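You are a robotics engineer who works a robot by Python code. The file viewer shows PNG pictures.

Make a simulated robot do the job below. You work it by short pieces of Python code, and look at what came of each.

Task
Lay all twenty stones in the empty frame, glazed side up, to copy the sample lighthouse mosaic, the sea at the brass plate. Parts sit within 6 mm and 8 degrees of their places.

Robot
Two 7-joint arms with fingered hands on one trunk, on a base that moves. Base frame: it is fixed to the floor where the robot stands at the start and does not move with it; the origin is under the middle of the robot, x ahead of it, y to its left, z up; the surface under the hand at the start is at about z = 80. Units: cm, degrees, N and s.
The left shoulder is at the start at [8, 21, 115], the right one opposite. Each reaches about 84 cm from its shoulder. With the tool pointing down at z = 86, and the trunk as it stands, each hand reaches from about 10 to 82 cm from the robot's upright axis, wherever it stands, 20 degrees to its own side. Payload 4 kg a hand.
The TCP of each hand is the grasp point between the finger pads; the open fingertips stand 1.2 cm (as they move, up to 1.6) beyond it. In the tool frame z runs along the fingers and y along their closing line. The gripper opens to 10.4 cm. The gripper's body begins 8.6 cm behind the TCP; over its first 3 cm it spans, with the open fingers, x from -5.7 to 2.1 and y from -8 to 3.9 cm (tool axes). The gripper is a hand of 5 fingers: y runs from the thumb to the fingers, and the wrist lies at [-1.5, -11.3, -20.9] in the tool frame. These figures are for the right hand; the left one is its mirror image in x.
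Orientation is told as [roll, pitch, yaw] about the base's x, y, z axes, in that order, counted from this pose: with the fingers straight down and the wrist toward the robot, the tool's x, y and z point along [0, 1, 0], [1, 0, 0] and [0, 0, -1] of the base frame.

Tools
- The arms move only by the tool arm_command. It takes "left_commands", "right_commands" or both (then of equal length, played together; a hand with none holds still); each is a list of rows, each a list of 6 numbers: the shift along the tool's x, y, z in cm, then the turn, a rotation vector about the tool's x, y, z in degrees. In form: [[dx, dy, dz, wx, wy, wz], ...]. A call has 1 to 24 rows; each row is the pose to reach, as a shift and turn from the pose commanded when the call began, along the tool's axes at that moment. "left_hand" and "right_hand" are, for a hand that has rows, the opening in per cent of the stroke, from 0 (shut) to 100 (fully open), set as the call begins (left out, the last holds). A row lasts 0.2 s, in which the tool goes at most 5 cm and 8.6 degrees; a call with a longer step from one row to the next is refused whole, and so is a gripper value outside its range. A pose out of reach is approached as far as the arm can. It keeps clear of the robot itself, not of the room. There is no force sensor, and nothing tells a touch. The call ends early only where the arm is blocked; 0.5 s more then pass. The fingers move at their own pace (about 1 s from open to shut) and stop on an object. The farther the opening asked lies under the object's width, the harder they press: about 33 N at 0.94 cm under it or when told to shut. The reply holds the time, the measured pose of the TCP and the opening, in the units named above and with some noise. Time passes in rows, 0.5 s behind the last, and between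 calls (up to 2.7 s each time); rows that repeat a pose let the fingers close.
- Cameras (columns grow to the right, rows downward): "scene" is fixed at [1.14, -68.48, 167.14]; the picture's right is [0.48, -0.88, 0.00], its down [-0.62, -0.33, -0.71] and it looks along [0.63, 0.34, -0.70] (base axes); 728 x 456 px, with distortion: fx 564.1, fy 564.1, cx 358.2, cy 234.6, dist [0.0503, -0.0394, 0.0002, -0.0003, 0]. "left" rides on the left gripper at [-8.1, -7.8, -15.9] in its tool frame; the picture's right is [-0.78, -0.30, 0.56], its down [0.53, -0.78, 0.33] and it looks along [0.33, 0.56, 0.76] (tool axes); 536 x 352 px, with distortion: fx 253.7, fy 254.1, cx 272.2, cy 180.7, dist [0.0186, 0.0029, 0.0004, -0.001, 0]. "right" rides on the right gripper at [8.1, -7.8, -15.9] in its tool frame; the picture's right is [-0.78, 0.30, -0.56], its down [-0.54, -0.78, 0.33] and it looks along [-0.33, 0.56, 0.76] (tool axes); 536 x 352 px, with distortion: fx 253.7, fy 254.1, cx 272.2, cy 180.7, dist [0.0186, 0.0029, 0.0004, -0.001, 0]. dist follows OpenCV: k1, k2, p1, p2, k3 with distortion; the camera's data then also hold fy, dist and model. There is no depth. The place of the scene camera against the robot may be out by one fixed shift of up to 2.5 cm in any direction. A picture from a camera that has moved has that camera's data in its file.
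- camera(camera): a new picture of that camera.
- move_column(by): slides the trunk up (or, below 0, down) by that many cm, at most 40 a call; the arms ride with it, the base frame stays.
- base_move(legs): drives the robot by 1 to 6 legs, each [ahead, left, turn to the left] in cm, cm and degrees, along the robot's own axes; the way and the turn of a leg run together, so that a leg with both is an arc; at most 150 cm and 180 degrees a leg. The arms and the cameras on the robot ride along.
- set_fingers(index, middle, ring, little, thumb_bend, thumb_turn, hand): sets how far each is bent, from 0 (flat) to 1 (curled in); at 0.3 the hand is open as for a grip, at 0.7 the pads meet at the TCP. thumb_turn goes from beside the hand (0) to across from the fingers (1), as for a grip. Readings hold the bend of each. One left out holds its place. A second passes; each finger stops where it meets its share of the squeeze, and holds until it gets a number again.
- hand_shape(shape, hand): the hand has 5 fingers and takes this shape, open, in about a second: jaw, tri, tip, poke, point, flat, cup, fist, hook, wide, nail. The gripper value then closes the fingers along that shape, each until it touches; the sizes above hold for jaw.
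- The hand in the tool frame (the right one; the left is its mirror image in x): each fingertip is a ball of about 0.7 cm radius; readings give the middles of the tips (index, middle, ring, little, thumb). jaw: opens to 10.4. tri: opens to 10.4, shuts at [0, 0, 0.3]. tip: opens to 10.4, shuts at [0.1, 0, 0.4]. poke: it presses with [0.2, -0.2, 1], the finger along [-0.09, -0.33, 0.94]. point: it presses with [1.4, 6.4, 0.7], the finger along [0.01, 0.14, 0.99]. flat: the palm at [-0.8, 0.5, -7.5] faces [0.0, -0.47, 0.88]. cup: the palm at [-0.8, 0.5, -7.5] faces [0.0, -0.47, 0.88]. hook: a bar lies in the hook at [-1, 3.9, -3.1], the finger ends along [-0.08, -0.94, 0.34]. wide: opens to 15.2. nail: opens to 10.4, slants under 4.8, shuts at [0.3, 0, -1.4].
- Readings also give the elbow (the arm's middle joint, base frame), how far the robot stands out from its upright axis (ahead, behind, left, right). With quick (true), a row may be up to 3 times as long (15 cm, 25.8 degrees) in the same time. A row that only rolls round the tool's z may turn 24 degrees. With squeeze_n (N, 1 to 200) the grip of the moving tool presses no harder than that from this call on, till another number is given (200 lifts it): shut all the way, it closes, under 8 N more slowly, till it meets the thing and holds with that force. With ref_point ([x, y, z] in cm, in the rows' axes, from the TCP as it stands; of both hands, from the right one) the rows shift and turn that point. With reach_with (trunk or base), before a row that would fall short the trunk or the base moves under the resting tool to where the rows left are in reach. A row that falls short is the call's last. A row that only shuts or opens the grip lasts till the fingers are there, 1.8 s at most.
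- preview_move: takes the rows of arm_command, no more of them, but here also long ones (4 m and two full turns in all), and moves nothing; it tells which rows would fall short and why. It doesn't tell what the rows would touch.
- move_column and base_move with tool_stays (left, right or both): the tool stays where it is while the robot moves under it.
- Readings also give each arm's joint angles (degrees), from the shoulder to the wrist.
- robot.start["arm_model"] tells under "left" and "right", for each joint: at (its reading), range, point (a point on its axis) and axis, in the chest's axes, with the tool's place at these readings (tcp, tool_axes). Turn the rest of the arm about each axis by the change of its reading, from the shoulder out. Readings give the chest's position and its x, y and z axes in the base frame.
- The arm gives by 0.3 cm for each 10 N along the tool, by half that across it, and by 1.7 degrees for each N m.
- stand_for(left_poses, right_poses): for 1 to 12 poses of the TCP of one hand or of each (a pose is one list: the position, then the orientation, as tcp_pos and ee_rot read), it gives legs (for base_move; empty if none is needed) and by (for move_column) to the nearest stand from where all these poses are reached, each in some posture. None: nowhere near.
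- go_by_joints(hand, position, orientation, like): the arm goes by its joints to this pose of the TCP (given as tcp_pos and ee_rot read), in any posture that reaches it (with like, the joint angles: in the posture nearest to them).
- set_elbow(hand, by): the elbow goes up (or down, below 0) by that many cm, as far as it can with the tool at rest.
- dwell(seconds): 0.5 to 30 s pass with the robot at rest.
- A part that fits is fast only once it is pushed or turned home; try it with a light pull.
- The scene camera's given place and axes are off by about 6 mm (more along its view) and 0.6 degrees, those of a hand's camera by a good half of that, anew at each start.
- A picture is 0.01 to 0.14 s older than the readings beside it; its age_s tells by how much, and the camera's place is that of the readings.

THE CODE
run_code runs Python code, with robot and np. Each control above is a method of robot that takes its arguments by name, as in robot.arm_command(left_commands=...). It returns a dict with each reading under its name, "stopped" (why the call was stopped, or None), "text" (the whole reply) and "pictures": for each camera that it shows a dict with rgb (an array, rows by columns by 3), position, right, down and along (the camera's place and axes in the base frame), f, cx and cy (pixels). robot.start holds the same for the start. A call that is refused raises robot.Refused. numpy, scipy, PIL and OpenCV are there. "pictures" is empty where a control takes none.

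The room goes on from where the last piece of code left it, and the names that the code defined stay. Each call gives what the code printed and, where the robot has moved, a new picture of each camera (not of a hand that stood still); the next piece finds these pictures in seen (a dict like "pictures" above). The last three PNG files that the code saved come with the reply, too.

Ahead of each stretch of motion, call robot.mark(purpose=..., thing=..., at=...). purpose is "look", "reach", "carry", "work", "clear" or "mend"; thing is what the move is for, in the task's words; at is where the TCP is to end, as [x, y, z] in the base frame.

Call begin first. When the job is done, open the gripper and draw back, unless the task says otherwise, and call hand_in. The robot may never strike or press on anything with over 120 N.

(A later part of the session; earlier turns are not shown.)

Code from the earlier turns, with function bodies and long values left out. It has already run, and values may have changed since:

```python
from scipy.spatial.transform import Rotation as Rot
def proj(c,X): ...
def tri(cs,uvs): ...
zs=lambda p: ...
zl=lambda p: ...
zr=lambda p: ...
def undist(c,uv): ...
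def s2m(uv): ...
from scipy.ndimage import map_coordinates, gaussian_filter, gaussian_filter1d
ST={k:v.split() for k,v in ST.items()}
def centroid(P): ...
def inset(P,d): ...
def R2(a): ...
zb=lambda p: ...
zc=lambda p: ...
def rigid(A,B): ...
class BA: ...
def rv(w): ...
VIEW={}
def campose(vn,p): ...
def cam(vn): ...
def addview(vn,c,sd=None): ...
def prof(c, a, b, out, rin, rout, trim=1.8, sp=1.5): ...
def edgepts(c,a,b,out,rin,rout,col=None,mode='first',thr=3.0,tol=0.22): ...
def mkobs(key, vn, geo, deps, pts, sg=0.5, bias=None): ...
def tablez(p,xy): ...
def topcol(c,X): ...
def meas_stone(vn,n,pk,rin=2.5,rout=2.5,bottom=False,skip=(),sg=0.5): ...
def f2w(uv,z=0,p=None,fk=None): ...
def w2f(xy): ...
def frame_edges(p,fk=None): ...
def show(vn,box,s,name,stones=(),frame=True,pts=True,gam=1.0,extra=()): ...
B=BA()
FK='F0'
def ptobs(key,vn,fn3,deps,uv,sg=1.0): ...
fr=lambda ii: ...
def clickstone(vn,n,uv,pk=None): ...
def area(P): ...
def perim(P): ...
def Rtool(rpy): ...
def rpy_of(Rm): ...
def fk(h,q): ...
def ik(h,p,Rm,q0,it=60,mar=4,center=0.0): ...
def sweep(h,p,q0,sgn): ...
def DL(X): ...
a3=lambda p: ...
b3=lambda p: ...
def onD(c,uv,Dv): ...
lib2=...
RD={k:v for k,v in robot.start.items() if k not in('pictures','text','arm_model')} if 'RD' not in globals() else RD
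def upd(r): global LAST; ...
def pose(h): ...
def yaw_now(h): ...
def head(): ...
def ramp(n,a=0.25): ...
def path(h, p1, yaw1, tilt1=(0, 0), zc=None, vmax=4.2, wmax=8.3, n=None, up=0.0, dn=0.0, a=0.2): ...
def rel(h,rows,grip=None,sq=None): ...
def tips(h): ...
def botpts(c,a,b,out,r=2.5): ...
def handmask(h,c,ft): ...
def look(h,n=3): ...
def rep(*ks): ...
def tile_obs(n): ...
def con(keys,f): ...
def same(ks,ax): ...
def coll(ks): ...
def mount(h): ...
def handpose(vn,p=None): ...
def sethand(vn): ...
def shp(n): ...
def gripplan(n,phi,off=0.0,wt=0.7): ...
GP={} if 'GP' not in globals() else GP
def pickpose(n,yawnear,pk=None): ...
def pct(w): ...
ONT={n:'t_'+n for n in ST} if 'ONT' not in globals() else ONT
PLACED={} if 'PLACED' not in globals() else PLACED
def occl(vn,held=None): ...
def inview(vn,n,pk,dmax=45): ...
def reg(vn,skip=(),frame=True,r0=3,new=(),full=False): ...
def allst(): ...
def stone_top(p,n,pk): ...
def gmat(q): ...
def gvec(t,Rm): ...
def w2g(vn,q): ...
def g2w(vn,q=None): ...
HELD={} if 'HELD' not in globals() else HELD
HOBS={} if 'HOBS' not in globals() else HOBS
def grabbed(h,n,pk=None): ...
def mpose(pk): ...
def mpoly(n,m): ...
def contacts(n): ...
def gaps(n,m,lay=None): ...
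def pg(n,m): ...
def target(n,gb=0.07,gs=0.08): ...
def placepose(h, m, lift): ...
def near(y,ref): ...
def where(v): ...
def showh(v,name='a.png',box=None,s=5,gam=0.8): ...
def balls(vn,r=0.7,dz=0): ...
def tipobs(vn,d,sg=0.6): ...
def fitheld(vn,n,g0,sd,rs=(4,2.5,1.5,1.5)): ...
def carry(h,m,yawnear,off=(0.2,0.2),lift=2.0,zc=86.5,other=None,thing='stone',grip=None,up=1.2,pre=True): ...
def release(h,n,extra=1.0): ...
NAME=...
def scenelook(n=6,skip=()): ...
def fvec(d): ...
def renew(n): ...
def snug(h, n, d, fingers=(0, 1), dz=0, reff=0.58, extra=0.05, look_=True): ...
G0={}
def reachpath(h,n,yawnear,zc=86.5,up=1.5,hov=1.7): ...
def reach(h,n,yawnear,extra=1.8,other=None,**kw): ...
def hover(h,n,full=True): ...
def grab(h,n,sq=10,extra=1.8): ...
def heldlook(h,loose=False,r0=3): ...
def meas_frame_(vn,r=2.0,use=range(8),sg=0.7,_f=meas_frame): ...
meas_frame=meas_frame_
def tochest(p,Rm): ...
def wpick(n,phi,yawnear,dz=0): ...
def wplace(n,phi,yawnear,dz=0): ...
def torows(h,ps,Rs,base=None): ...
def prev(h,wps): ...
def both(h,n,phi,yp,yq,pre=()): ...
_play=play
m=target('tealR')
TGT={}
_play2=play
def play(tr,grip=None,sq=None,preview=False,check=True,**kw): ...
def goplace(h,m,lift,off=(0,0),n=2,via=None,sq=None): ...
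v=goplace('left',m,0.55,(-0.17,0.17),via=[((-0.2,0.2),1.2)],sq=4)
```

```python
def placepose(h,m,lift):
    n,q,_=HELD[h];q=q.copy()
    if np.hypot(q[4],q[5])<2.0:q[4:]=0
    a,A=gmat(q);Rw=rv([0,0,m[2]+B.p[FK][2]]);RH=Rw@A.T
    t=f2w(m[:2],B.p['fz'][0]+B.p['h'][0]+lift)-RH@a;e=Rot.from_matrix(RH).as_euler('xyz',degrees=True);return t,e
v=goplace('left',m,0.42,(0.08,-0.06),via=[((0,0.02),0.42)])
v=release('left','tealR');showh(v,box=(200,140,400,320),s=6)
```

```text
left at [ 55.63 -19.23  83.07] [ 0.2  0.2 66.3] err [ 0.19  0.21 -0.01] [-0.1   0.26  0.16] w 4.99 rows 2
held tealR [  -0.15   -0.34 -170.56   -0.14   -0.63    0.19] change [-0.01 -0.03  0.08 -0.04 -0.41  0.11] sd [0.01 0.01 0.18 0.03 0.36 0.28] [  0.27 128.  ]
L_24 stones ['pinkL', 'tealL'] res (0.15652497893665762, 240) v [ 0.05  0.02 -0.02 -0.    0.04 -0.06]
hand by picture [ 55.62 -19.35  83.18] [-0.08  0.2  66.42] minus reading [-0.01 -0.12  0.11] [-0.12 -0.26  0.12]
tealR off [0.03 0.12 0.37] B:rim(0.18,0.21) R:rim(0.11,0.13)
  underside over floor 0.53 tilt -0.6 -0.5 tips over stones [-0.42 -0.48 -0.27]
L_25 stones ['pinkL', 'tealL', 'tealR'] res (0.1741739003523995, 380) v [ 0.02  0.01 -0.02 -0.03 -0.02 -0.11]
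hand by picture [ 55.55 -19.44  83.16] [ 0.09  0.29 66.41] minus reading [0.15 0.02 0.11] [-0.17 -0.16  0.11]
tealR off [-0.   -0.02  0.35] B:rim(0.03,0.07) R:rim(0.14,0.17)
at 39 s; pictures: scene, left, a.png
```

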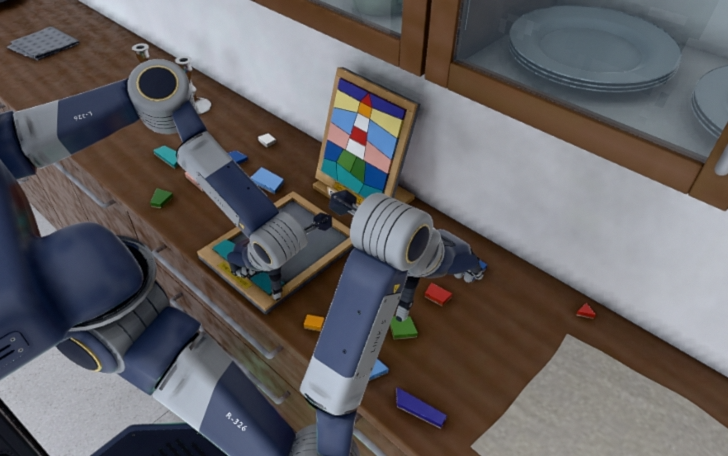

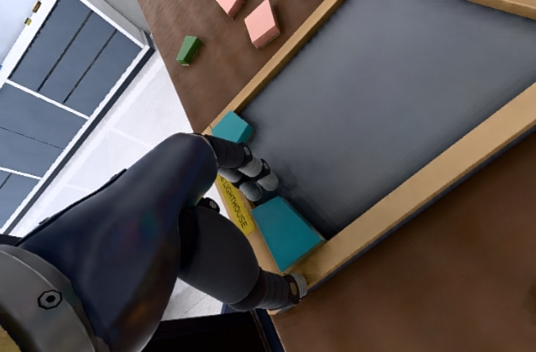

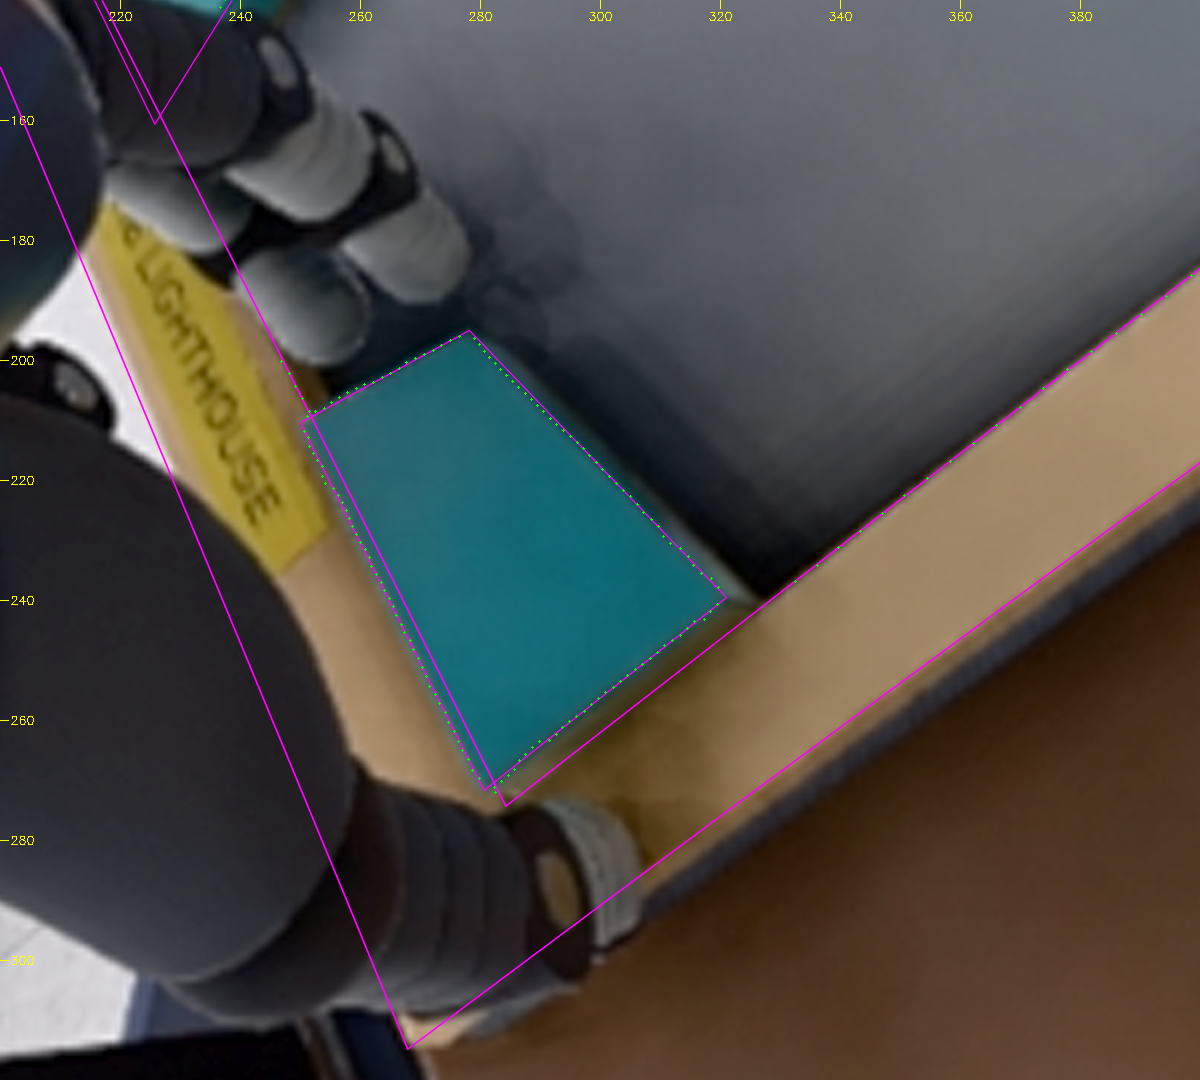

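```python
GP['tealM']=gripplan('tealM',270)
v=reach('left','tealM',-8);print(RD['left_joint angles']);rep('cam_left','tz','fz','rz','h','g','fd');pg('tealR',mpose(PLACED['tealR']));pg('tealL',mpose(PLACED['tealL']));showh(v,box=(200,140,400,320),s=5)
```

```text
tealM finger edge spans [-2.6  3.8] thumb edge [-4.3  4.4] width 3.49 phi 267.7
Traceback (most recent call last):
  File "code43", line 3, in <module>
    v=reach('left','tealM',-8);print(RD['left_joint angles']);rep('cam_left','tz','fz','rz','h','g','fd');pg('tealR',mpose(PLACED['tealR']));pg('tealL',mpose(PLACED['tealL']));showh(v,box=(200,140,400,320),s=5)
  File "code33", line 9, in reach
    play(tr,grip={h:pct(w)} if w>RD[h+'_grip_width']+0.3 else None);return hover(h,n)
    ~~~~^^^^^^^^^^^^^^^^^^^^^^^^^^^^^^^^^^^^^^^^^^^^^^^^^^^^^^^^^^^
  File "code41", line 11, in play
    r=_play2(tr,grip,sq,False,check,**kw);TGT.update(tg);return r
  File "code39", line 7, in play
    if 'every row is in reach' not in t: raise RuntimeError('PREVIEW '+t)
                                         ^^^^^^^^^^^^^^^^^^^^^^^^^^^^^^^^
RuntimeError: PREVIEW left hand would fall short: row 10 (row 10: the arm would meet the robot's body; short by 3.8 cm and 6.0 degrees; another posture of the arm reaches the last pose; with reach_with the robot looks for a place from which the rows are in reach)
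left fingertips at the last pose, as now bent (base frame): [[83.0, 24.7, 82.9], [83.3, 26.5, 82.9], [79.0, 28.8, 89.1], [79.0, 30.0, 89.7], [74.9, 26.9, 83.0]]
at 39 s; pictures: scene
```

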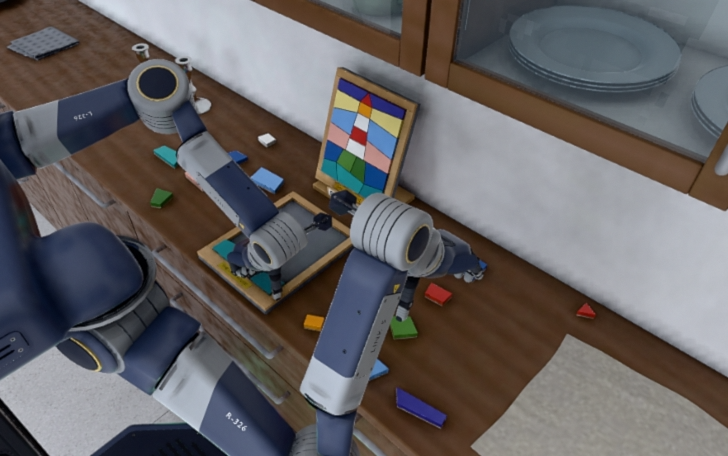

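```python
src=lib2[lib2.index('def path'):lib2.index('def play')].replace("a=0.2):","a=0.2,ye=1.0,bulge=0.0):").replace("    Y=y0+f*(yaw1-y0)","    P[:,:2]+=np.sin(np.pi*f)[:,None]*bulge*R2(head())[:,0]\n    fy=(f**ye if ye>=1 else 1-(1-f)**(1/ye))\n    Y=y0+fy*(yaw1-y0)")
exec(src)
def findpath(h,p,y,tilt=(0,0),other=None,**kw):
    msgs=[]
    for ye,bu in[(1,0),(1.6,0),(0.6,0),(1,4),(1,-5),(1.6,4),(0.6,4),(1.6,-5),(0.6,-5),(2.5,0),(0.4,0),(1,8),(1,-10),(2.5,-8),(0.4,-8)]:
        P=path(h,p,y,tilt,ye=ye,bulge=bu,**kw);t=_play(dict({h:P},**(other or {})),preview=True)
        if 'every row is in reach' in t:
            if(ye,bu)!=(1,0):print('path variant',ye,bu)
            return P
        msgs.append((ye,bu,len(P),t.split('\n')[0][:170]))
    raise RuntimeError('\n'.join(map(str,msgs)))
def reachpath(h,n,yawnear,zc=86.5,up=1.5,hov=1.7,other=None):
    p,y=pickpose(n,yawnear,ONT[n]);return findpath(h,p+[0,0,hov],y,other=other,zc=zc,up=up,dn=0.8,vmax=4.2,a=0.25),p
def carry(h,m,yawnear,off=(0.2,0.2),lift=2.0,zc=86.5,other=None,thing=None,grip=None,up=1.4,pre=True):
    p,e=placepose(h,m+np.r_[off,0],lift);y=near(e[2],yawnear)
    P=findpath(h,p,y,e[:2],other=other,zc=zc,up=up,dn=0.8,vmax=3.6,a=0.25)
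    robot.mark(purpose='carry',thing=NAME[HELD[h][0]],at=placepose(h,m,0.8)[0].round(2).tolist())
    if pre:
        p0,R0=pose(h);P=np.r_[[np.r_[p0+[0,0,0.4],rpy_of(R0)[:2],yaw_now(h)]],P]
    tr={h:P}
    if other:tr.update(other)
    play(tr,grip=grip);v=heldlook(h);where(v);return v
P,p=reachpath('left','tealM',-8);print(P.round(1));print(RD['left_joint angles'],RD['left_elbow'])
```

```text
path variant 1 4
[[ 55.5 -19.4  84.5   0.1   0.3  66.4]
 [ 56.6 -18.2  85.6   0.1   0.3  64.2]
 [ 58.3 -16.1  86.4   0.1   0.3  60.6]
 [ 60.5 -13.4  86.5   0.1   0.2  55.9]
 [ 63.  -10.3  86.5   0.1   0.2  50.4]
 [ 65.3  -7.   86.5   0.1   0.2  44.8]
 [ 67.6  -3.7  86.5   0.1   0.2  39.1]
 [ 69.7  -0.3  86.5   0.    0.2  33.4]
 [ 71.5   3.3  86.5   0.    0.1  27.6]
 [ 73.2   6.9  86.5   0.    0.1  21.6]
 [ 74.7  10.6  86.5   0.    0.1  15.7]
 [ 75.9  14.4  86.5   0.    0.1   9.7]
 [ 77.   18.3  86.5   0.    0.    3.7]
 [ 77.9  21.7  86.5   0.    0.   -1.5]
 [ 78.5  24.2  85.6   0.    0.   -5.5]
 [ 78.8  25.8  84.4   0.    0.   -7.9]
 [ 78.9  26.2  83.2   0.    0.   -8.5]]
[-25.5, 93.6, -119.1, 66.6, -81.2, 101.2, -10.9] [57.15, -2.69, 117.16]
at 39 s; pictures: scene
```

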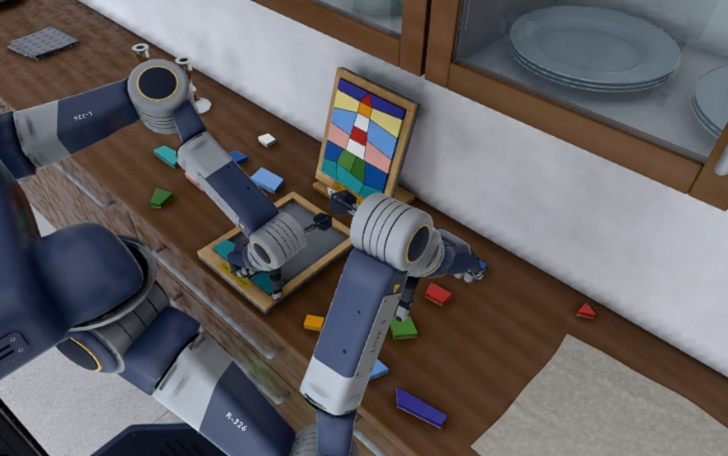

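```python
v=reach('left','tealM',-8);print(RD['left_joint angles']);rep('cam_left','tz','fz','rz','h','g','fd');pg('tealR',mpose(PLACED['tealR']));pg('tealL',mpose(PLACED['tealL']));showh(v,box=(200,140,400,320),s=5)
```

```text
path variant 1 4
left at [79.27 26.3  83.53] [ 0.3  0.  -8.5] err [0.35 0.11 0.36] [ 0.3  -0.04 -0.02] w 6.64 rows 17
L_26 stones ['tealM', 'dblueL', 'pinkR', 'yellowR'] res (0.21191297480147983, 513) v [-0.1  -0.08  0.13 -0.05 -0.01 -0.08]
full (0.11806633757277389, 13408)
hand by picture [79.26 26.2  83.61] [ 0.36 -0.1  -8.47] minus reading [-0.01 -0.1   0.08] [ 0.04 -0.11  0.03]
to go [-0.44 -0.05 -2.09] 0.1
[75.7, 98.5, -121.0, 90.7, -103.9, 24.9, -146.2]
cam_left [-0.01 -0.08  0.08 -0.32  0.49  0.09] [0.02 0.02 0.04 0.03 0.03 0.04]
tz [80.17] [0.04]
fz [81.31] [0.04]
rz [82.07] [0.04]
h [1.3] [0.]
g [0.13] [0.01]
fd [18.17 22.14  1.57  1.62  2.56] [0.01 0.02 0.   0.01 0.02]
tealR off [ 0.01 -0.01  0.39] B:rim(0.04,0.08) R:rim(0.13,0.15)
tealL off [ 0.06  0.01 -0.14] B:rim(0.08,0.06) L:rim(0.21,0.21)
at 44 s; pictures: scene, left, a.png
```

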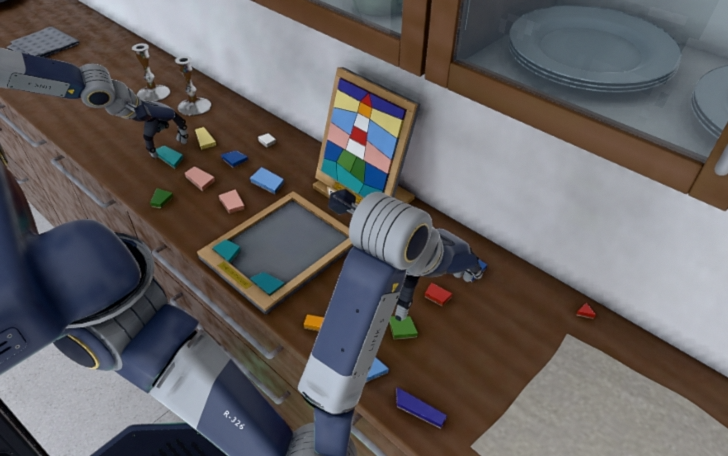

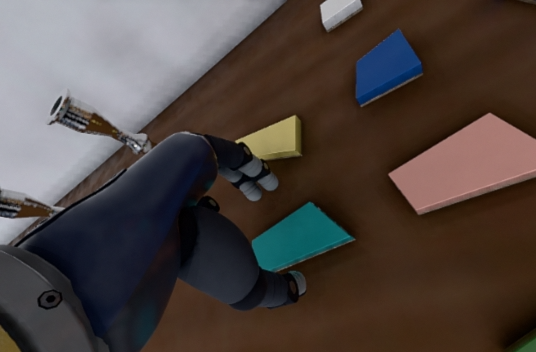

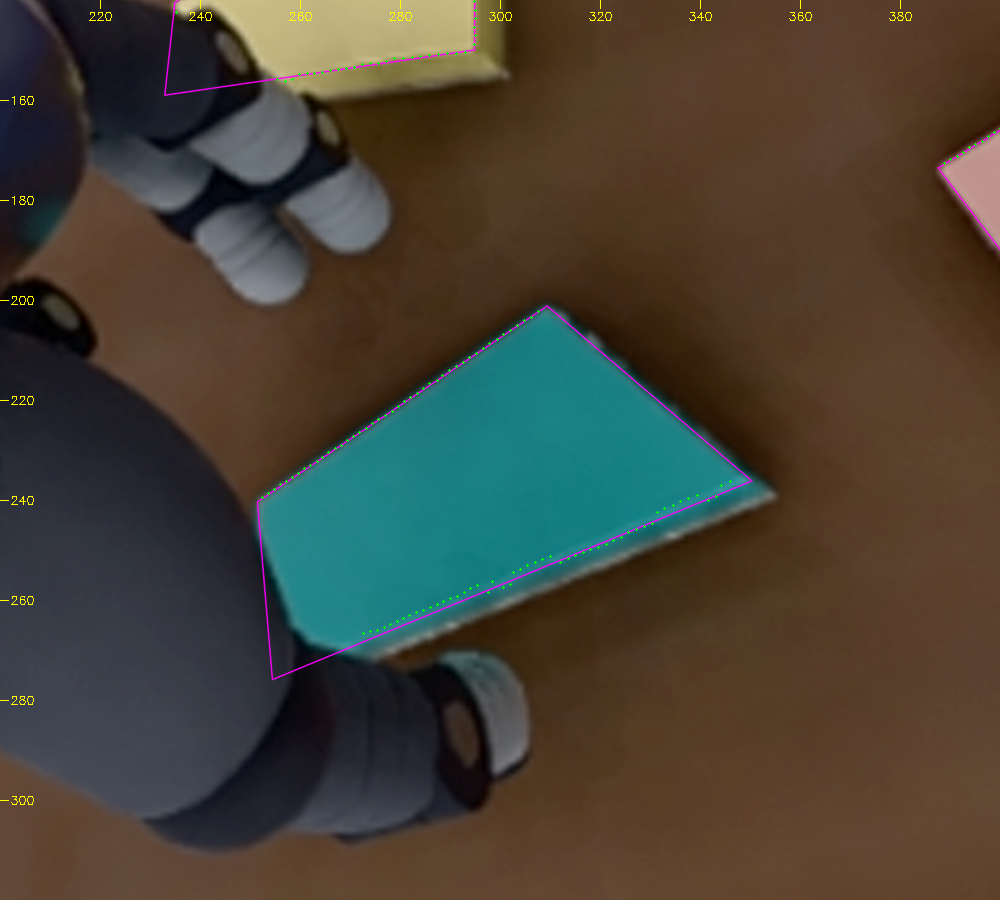

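```python
lib6=r'''
def edgepts(c,a,b,out,rin,rout,col=None,mode='first',thr=2.5,tol=0.22):
    r=prof(c,a,b,out,rin,rout+1)
    if r is None: return np.zeros((0,2))
    q,N,ds,F=r
    if len(q)>4: F=gaussian_filter1d(F,0.7,axis=0,mode='nearest')
    GV=gaussian_filter1d(F,1.3,axis=1,order=1)*4;G=np.linalg.norm(GV,axis=2);o=[]
    for i in range(len(q)):
        g=G[i];js=np.arange(8,len(ds)-12);pk=js[(g[js]>=g[js-1])&(g[js]>g[js+1])&(g[js]>thr)]
        if not len(pk): continue
        gm=g[pk].max()
        for j in pk:
            if g[j]<0.2*gm: continue
            if np.linalg.norm(F[i,j-8]-col)>tol*np.linalg.norm(col)+6: continue
            if np.linalg.norm(F[i,j+6]-col)<np.linalg.norm(F[i,j-6]-col)+3: continue
            if any(0<k-j<=10 and g[k]>1.8*g[j] and GV[i,k]@GV[i,j]<-0.2*g[k]*g[j] for k in pk): continue
            d=ds[j]+0.25*0.5*(g[j-1]-g[j+1])/(g[j-1]-2*g[j]+g[j+1]);o.append(q[i]+d*N[i]);break
    return np.array(o).reshape(-1,2)
def meas_stone(vn,n,pk,rin=2.5,rout=2.5,bottom=False,skip=(),sg=0.5):
    c=cam(vn);X,up=stone_top(B.p,n,pk);col=topcol(c,X);key=(vn,n,pk)
    if col is None: B.obs.pop(key,None);return 0
    k=len(X);pts=[];pb=[];bias=[];h=B.p['h'][0];drop=np.zeros((k,1));Z=np.zeros((0,2))
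    for i in range(k):
        a,b=X[i],X[(i+1)%k];o=np.cross(b-a,up);o/=np.linalg.norm(o);face=(c['position']-a)@o;w=0
        if face>0:
            u=proj(c,np.array([a,b,(a+b)/2-h*up]));t=u[1]-u[0];w=abs(t[0]*(u[2]-u[0])[1]-t[1]*(u[2]-u[0])[0])/(np.linalg.norm(t)+1e-9)
        if 0<w<2.2 and pk[0]!='p': drop[i]=0.4
        q=edgepts(c,a-drop[i]*h*up,b-drop[i]*h*up,o,rin,rout,col) if i not in skip else Z
        pts.append(q[::3] if drop[i]>0 and w>0.7 else q);bias.append(1. if face<=0 else 0.)
        pb.append(botpts(c,a-h*up,b-h*up,o)[::2] if(bottom and w>6 and i not in skip) else Z)
    def geo(p):
        X,up=stone_top(p,n,pk);Xb=X-p['h'][0]*up;d=drop*h*up
        return np.r_[X-d,Xb],np.r_[np.roll(X,-1,0)-d,np.roll(Xb,-1,0)]
    return mkobs(key,vn,geo,[pk,'sh_'+n,'h']+([('tz' if pk.startswith('t') else 'fz')] if len(B.p[pk])==3 else (['v_'+pk[2:]] if pk[:2]=='g_' and pk[2:]!=vn else [])),pts+pb,sg,np.array(bias+[0]*k))
def remeasure():
    for k in list(B.obs):
        if k[0] in VIEW and len(k)==3:
            if k[1]=='frame':meas_frame(k[0],1.5)
            elif k[1] in ST:meas_stone(k[0],k[1],k[2],1.5,1.5,bottom=k[2][0]=='t')
'''
exec(lib6)
import time;t0=time.time();remeasure();print(B.solve(it=3),time.time()-t0);rep('cam_left','tz','fz','rz','h','g','fd','bias_left','bias_right');sethand(v)
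GP['tealM']=gripplan('tealM',270)
v=grab('left','tealM');showh(v,'b.png',box=(220,160,380,310),s=5)
assert RD['left_grip_width']>GP['tealM']['w']-0.9
m=target('tealM')
v=carry('left',m,163,off=(0,0.7),lift=2.1);print(RD['left_joint angles']);showh(v,box=(180,100,440,340),s=5)
```

```text
(0.09979823221156736, 12975) 4.7963786125183105
cam_left [-0.01 -0.08  0.08 -0.33  0.49  0.1 ] [0.02 0.02 0.04 0.03 0.03 0.04]
tz [80.17] [0.04]
fz [81.31] [0.04]
rz [82.07] [0.04]
h [1.3] [0.]
g [0.14] [0.01]
fd [18.16 22.13  1.57  1.62  2.56] [0.01 0.02 0.   0.01 0.02]
bias_left [-0.13] [0.04]
bias_right [-0.08] [0.05]
hand by picture [79.27 26.19 83.58] [ 0.31 -0.12 -8.52] minus reading [ 0.   -0.11  0.05] [-0.01 -0.12 -0.02]
tealM finger edge spans [-2.7  3.7] thumb edge [-4.3  4.4] width 3.49 phi 267.7
left at [78.85 26.22 81.39] [ 0.3  0.  -8.5] err [-0.09  0.06 -0.27] [ 0.3  -0.04 -0.11] w 5.15 rows 2
width 2.97 of 3.49 [[-0.89, 2.01, 0.35], [0.96, 1.99, 0.34], [0.01, -2.68, 0.29]]
L_27 stones ['dblueL', 'pinkR', 'yellowR'] res (0.11652545451063494, 466) v [-0.05 -0.1   0.04 -0.01 -0.1  -0.02]
held tealM [-0.34  0.09 92.03 -0.03 -0.26  0.15] change [-0.19  0.03 -0.38 -0.    0.01  0.05] sd [0.01 0.02 0.26 0.02 0.2  0.19] [ 0.26 70.  ]
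hand by picture [78.86 26.08 81.49] [ 0.27 -0.11 -8.48] minus reading [ 0.02 -0.13  0.1 ] [-0.05 -0.1   0.02]
tip centres under top [0.32 0.3  0.27]
tealM off [ 0.04  0.04 -0.21] B:rim(0.12,0.09) R:tealR(0.15,0.12) L:tealL(0.14,0.12)
left at [ 58.21 -12.68  84.8 ] [  0.3   0.  163.3] err [0.11 0.15 0.06] [-0.29  0.09 -0.01] w 2.65 rows 25
held tealM [-0.27  0.03 93.99 -0.06 -0.29  1.11] change [ 0.07 -0.06  1.96 -0.03 -0.03  0.95] sd [0.02 0.02 0.37 0.03 0.47 0.38] [ 0.43 64.  ]
L_28 stones ['tealL'] res (0.22008186515078168, 211) v [-0.06 -0.02 -0.    0.19 -0.12 -0.08]
hand by picture [ 58.14 -12.63  84.91] [  0.37  -0.24 163.26] minus reading [-0.07  0.05  0.11] [ 0.01  0.25 -0.04]
tealM off [-0.23  0.67  1.7 ] B:rim(0.65,0.84) R:tealR(0.54,0.62) L:tealL(-0.02,0.11)
  underside over floor 2.24 tilt -0.3 -0.8 tips over stones [1.2  1.27 1.28]
[2.9, 90.0, -109.7, 64.6, -50.6, 93.3, 53.6]
at 53 s; pictures: scene, left, b.png, a.png
```

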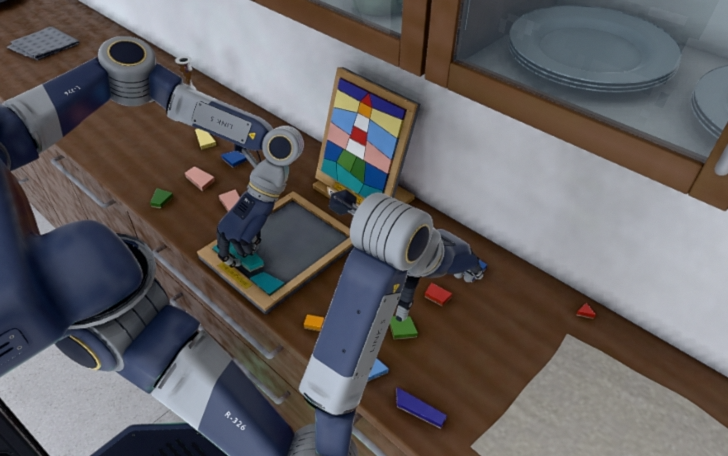

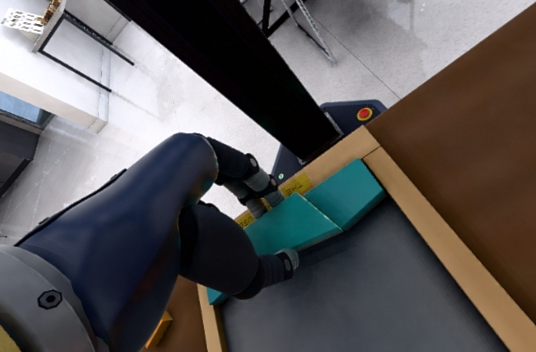

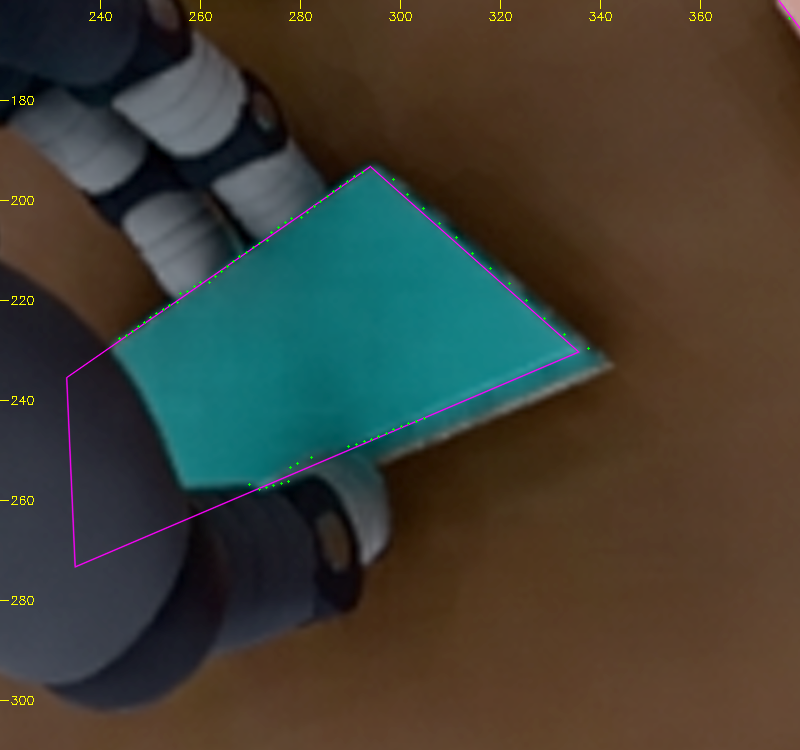

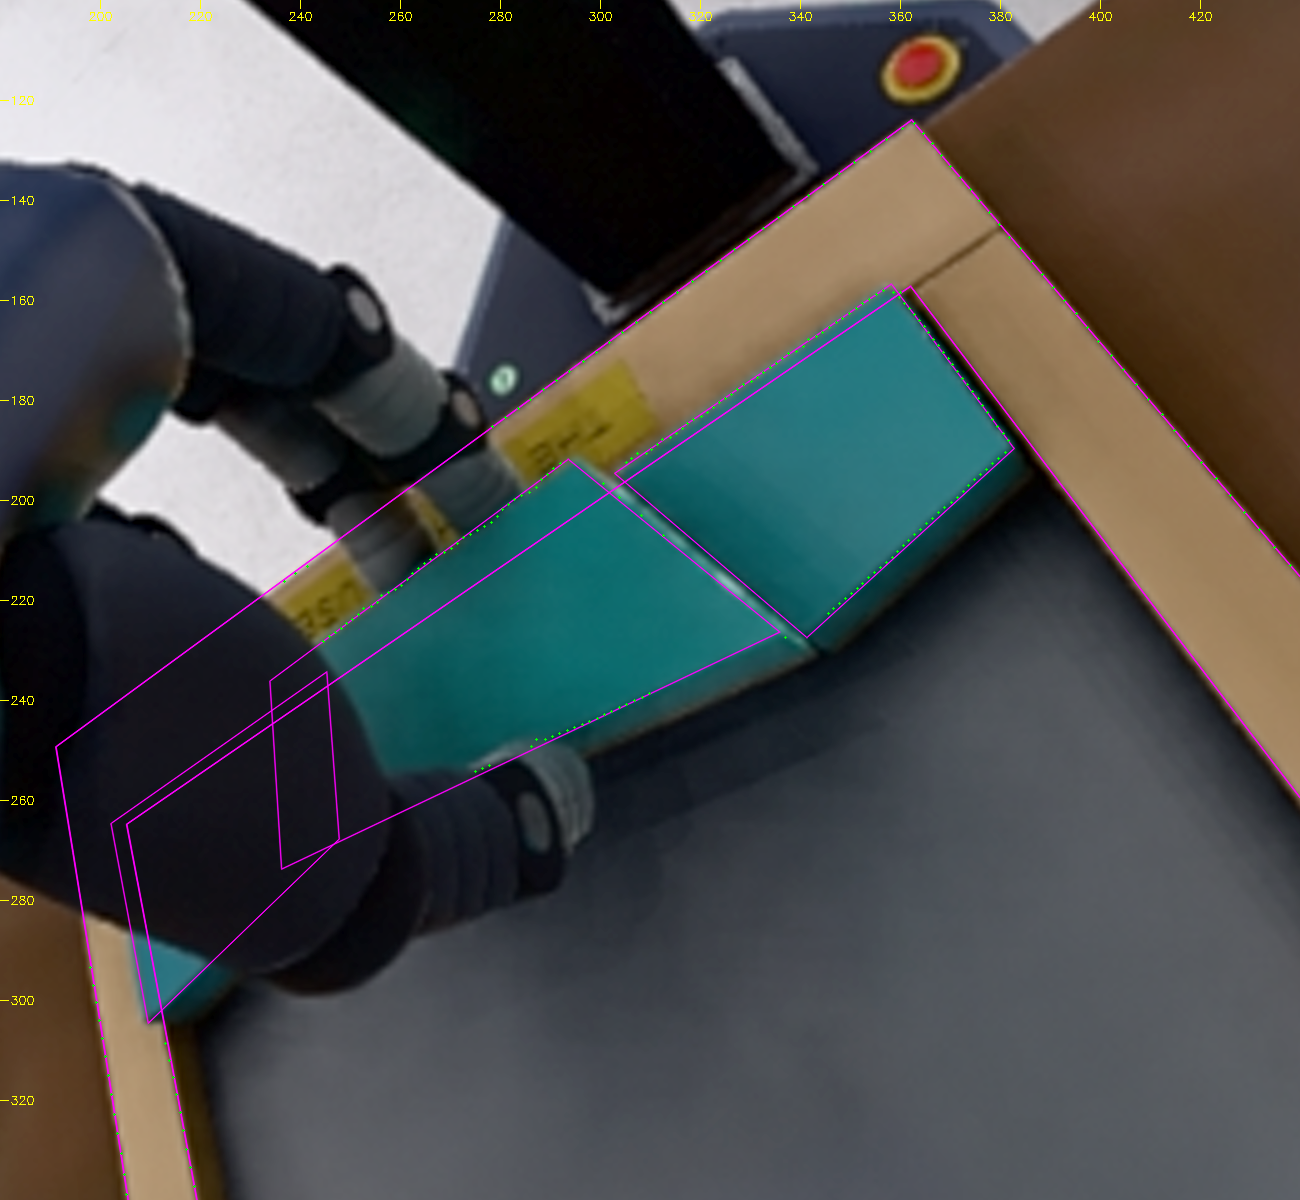

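```python
print(RD['left_fingertips'],RD['left_bend'])
def twoview(h,v,sd=[.5,.5,8,.5,8,8]):
    n=HELD[h][0];pk='g_'+v;vs=scenelook(4);B.pr[pk]=(B.p[pk].copy(),np.array(sd,float));c=VIEW[v];c['mask']=handmask(h,c,c['ft'],(4,))
    for r_ in(2.5,1.5,1.5):
        meas_stone(v,n,pk,r_,r_,bottom=True);meas_stone(vs,n,pk,r_*.7,r_*.7);res=B.solve([pk],[(v,n,pk),(vs,n,pk)] if (vs,n,pk) in B.obs else [(v,n,pk)])
    print(B.p[pk].round(2),B.sd[pk].round(2),res);u=proj(cam(vs),stone_top(B.p,n,pk)[0].mean(0));show(vs,(u[0]-45,u[1]-40,u[0]+45,u[1]+35),12,'b.png',allst()+[(n,pk)],gam=.7)
    for k in [k for k in B.obs if k[0]==vs]:del B.obs[k]
    HOBS[(v,n,pk)]=B.obs.pop((v,n,pk));occl(v,(n,pk));HELD[h]=(n,B.p[pk].copy(),v);where(v)
twoview('left',v);showh(v,box=(220,160,380,290),s=7)
```

```text
[[-0.91, 2.08, 0.4], [0.96, 1.99, 0.34], [2.53, -0.36, -6.62], [3.73, -0.57, -6.94], [-0.01, -2.5, 0.3]] [0.59, 0.6, 1.0, 1.0, 0.58, 1.0]
[-0.22 -0.   92.55 -0.11 -1.52  2.71] [0.03 0.02 0.51 0.06 1.04 0.52] (0.23874123976982942, 90)
tealM off [-0.27  0.63  0.26] B:rim(0.68,0.71) R:tealR(0.58,0.59) L:tealL(0.02,0.04)
  underside over floor 2.18 tilt 0.4 -2.7 tips over stones [1.2  1.27 1.28]
at 53 s; pictures: b.png, a.png
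```

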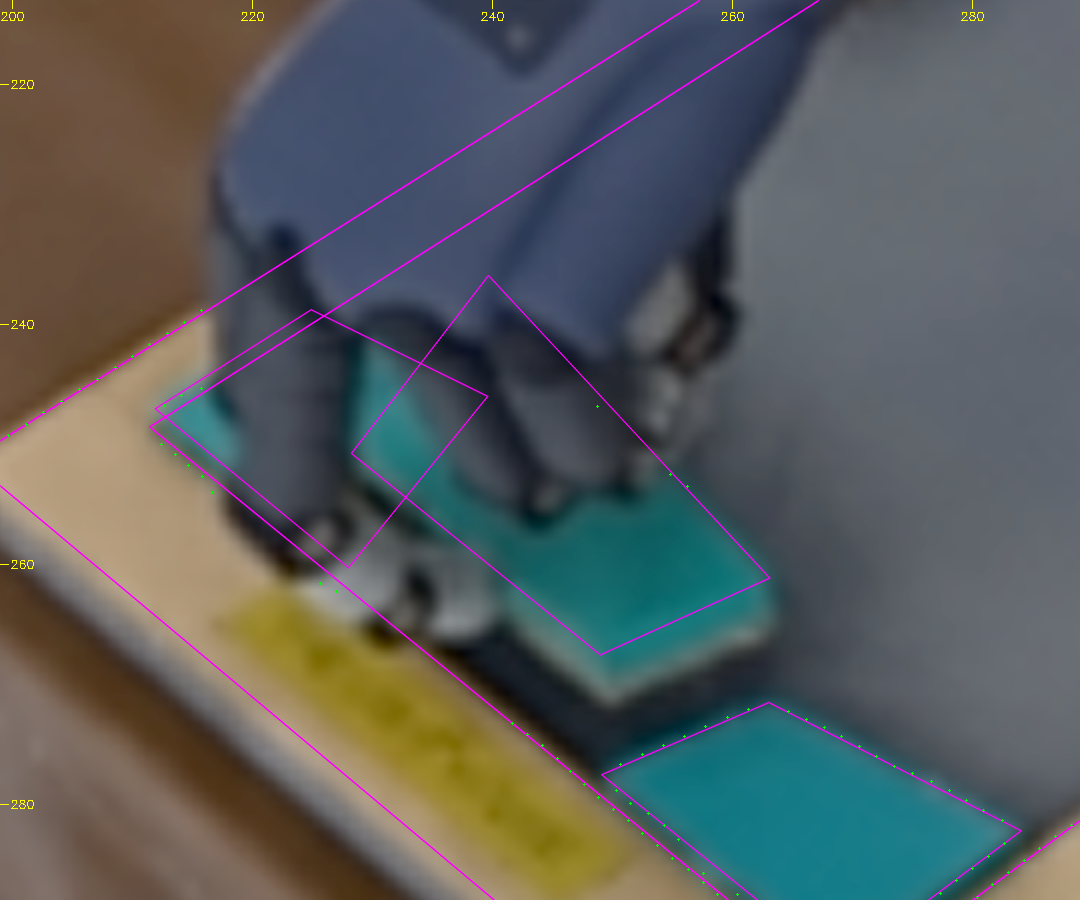

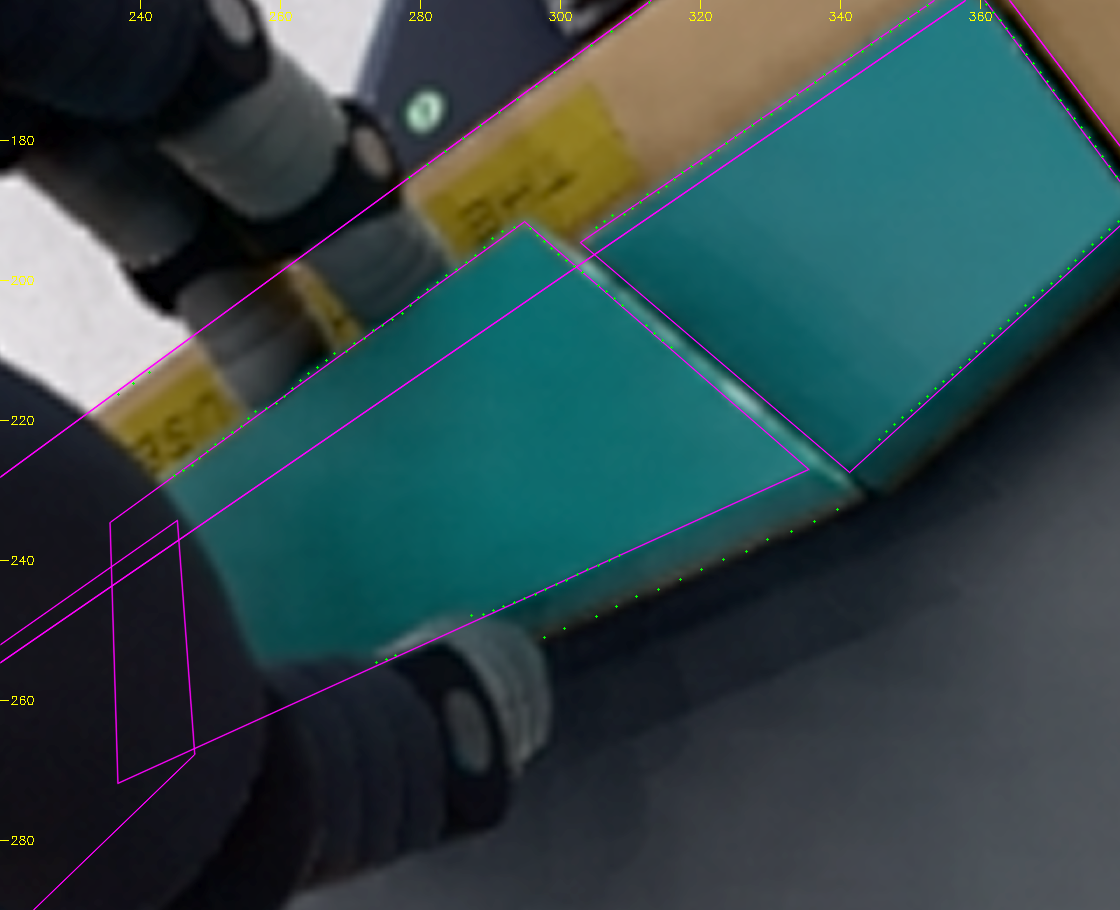

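```python
G0['left'][3:]=[-0.09,-0.8,2.0]
v=goplace('left',m,0.62,(0,0.55),via=[((0,0.65),1.6),((0,0.6),1.0)],sq=5);showh(v,box=(220,140,400,290),s=6)
```

```text
left at [ 57.87 -12.9   83.3 ] [  1.3  -2.6 162.5] err [-0.19 -0.05 -0.11] [ 0.18 -0.17 -0.27] w 2.99 rows 3
held tealM [-0.22 -0.07 91.86 -0.08 -0.89  1.71] change [ 0.01 -0.06 -0.69  0.01 -0.09 -0.29] sd [0.02 0.02 0.38 0.03 0.48 0.36] [ 0.2 62. ]
L_30 stones ['tealL'] res (0.3044127008046428, 219) v [-0.08  0.04  0.02  0.11 -0.17 -0.1 ]
hand by picture [ 58.   -12.89  83.45] [  1.33  -2.77 162.67] minus reading [0.13 0.01 0.15] [0.03 0.17 0.17]
tealM off [-0.04  0.54 -1.  ] B:rim(0.65,0.54) R:tealR(0.36,0.30) L:tealL(0.28,0.21)
  underside over floor 0.74 tilt -0.1 1.1 tips over stones [-0.18 -0.1  -0.28]
at 54 s; pictures: scene, left, a.png
```

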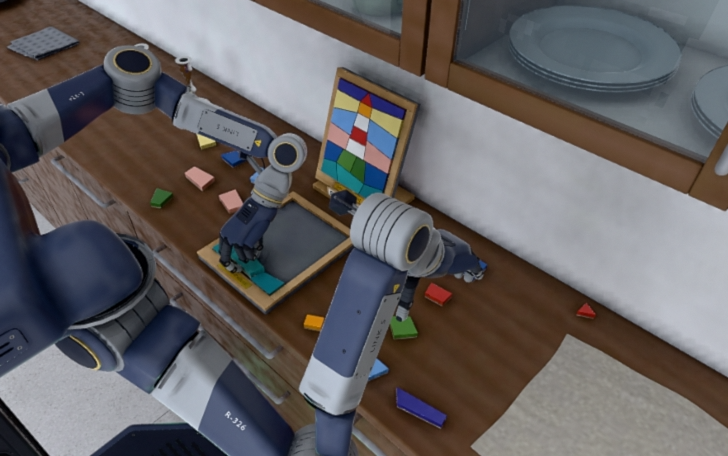

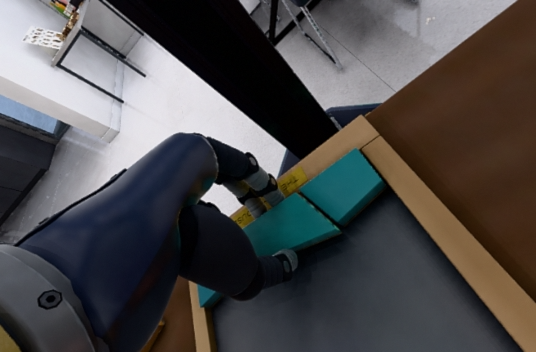

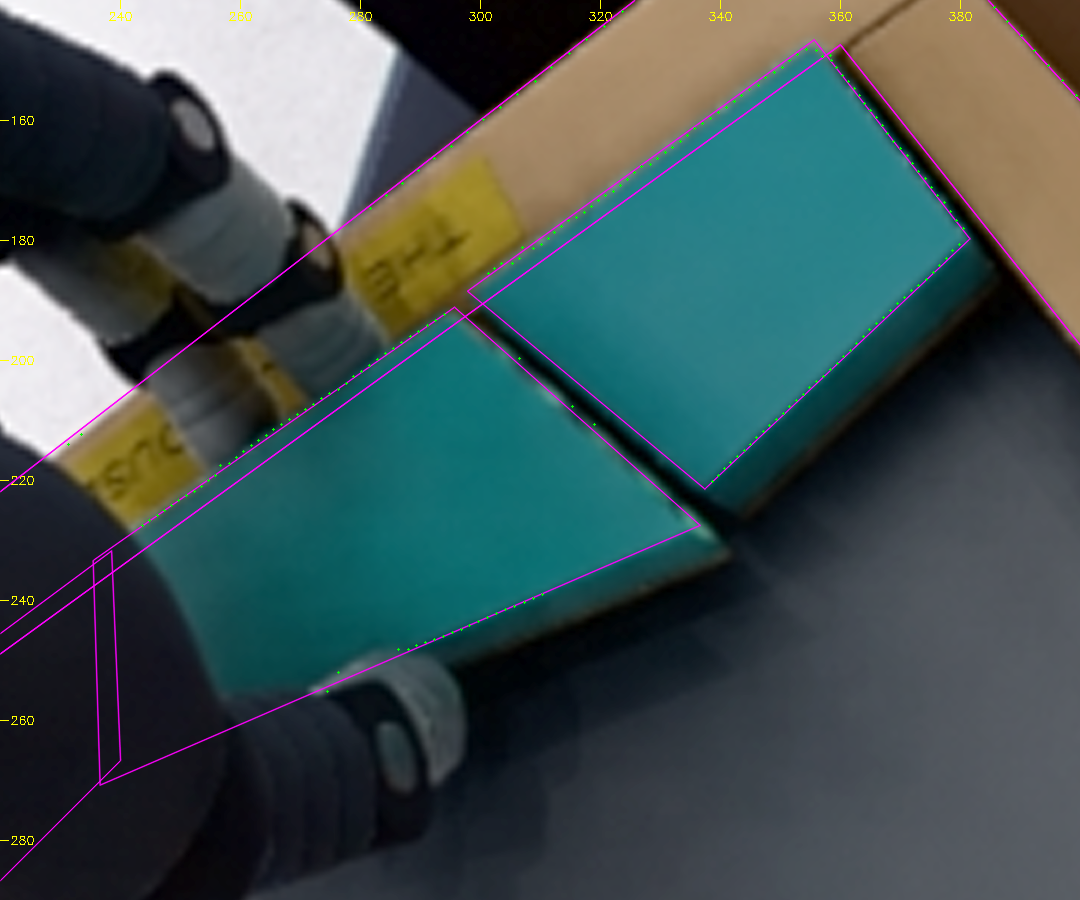

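```python
v=goplace('left',m,0.5,(0,-0.15),via=[((0,0.2),0.5)])
v=release('left','tealM');showh(v,box=(220,140,400,290),s=6)
```

```text
left at [ 57.49 -12.7   83.18] [  0.2   0.4 163.2] err [ 0.15  0.11 -0.02] [-0.31 -0.33 -0.28] w 3.03 rows 2
held tealM [-0.34 -0.08 90.42 -0.07 -0.61  1.19] change [-0.13 -0.02 -1.44  0.02  0.19 -0.81] sd [0.02 0.02 0.37 0.03 0.46 0.38] [ 0.4 74. ]
L_31 stones ['tealL'] res (0.27971136301366056, 218) v [-0.01  0.08 -0.02  0.04 -0.02  0.03]
hand by picture [ 57.5  -12.73  83.34] [ -0.05   0.33 163.25] minus reading [ 0.01 -0.03  0.16] [ 0.26 -0.01  0.05]
tealM off [-0.08  0.15 -1.89] B:rim(0.31,0.09) R:tealR(0.32,0.21) L:tealL(0.17,0.02)
  underside over floor 0.66 tilt 0.2 -1.7 tips over stones [-0.4  -0.37 -0.2 ]
L_32 stones ['tealL', 'tealM'] res (0.20864556551352842, 339) v [-0.05  0.05  0.01  0.12 -0.11  0.02]
hand by picture [ 57.28 -12.7   83.38] [  0.19  -0.11 163.26] minus reading [ 0.05 -0.    0.01] [0.1  0.29 0.06]
tealM off [-0.18  0.29 -3.77] B:rim(0.53,0.11) R:tealR(0.48,0.27) L:tealL(0.24,-0.04)
at 57 s; pictures: scene, left, a.png
```

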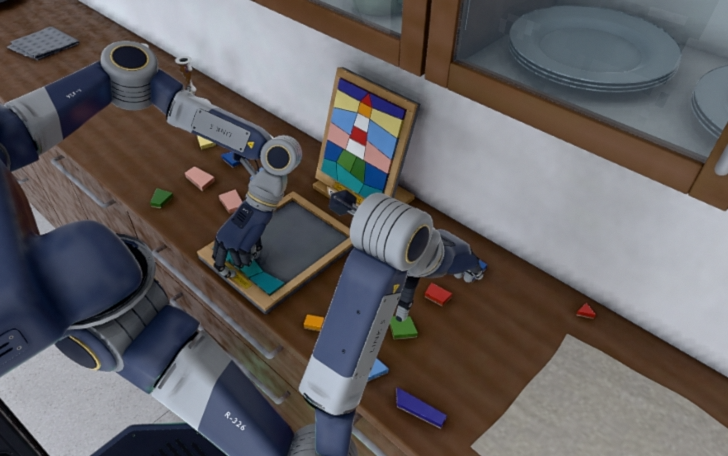

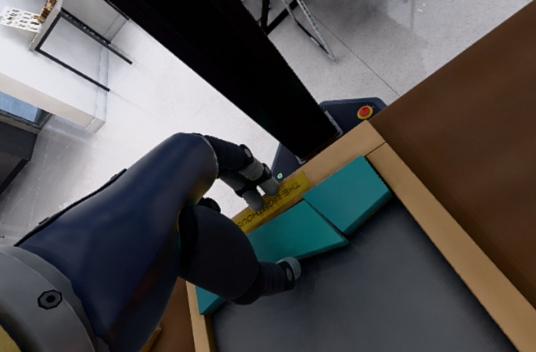

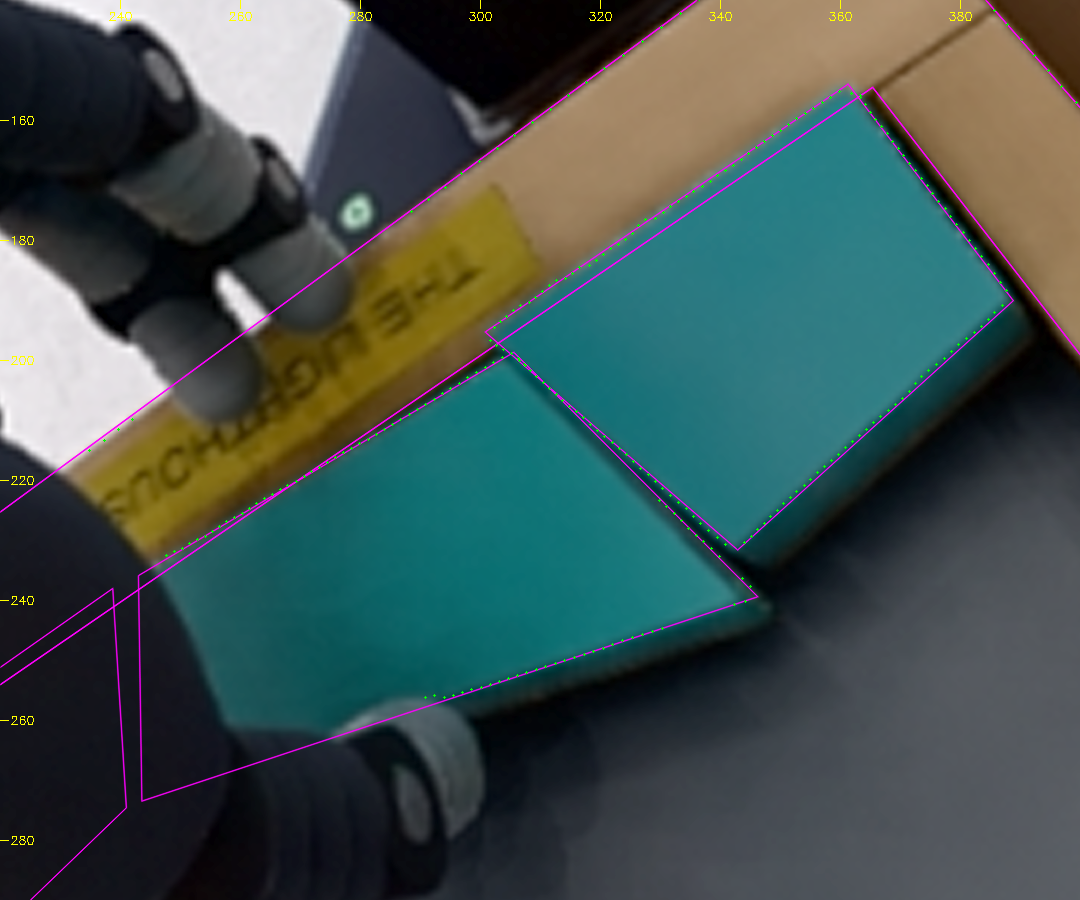

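```python
def refit(v,ns,scene=True,r=4):
    vs=scenelook(4,skip=ns) if scene else None
    for r_ in(r,2.5,1.5,1.5):
        for n in ns:
            meas_stone(v,n,PLACED[n],r_,1.5)
            if vs and inview(vs,n,PLACED[n]):meas_stone(vs,n,PLACED[n],min(r_,2),1.2)
        B.solve([PLACED[n] for n in ns],hub=1.5 if r_>2 else .35)
    for n in ns:pg(n,mpose(PLACED[n]))
    return vs
vs=refit(v,['tealM']);showh(v,box=(220,140,400,290),s=6);show(vs,(195,215,300,315),10,'b.png',allst(),gam=.7);print(RD['left_fingertips'],w2f(tips('left')[4]),tips('left')[4])
```

```text
tealM off [-0.18  0.29 -3.77] B:rim(0.53,0.11) R:tealR(0.48,0.27) L:tealL(0.24,-0.05)
[[-0.93, 3.25, 0.43], [0.89, 2.87, 0.38], [2.45, -0.84, -5.65], [3.59, -0.87, -6.26], [0.0, -3.11, 0.35]] [8.40303739 4.52864953] [ 60.26168122 -13.59876798  83.02899083]
at 57 s; pictures: a.png, b.png
```

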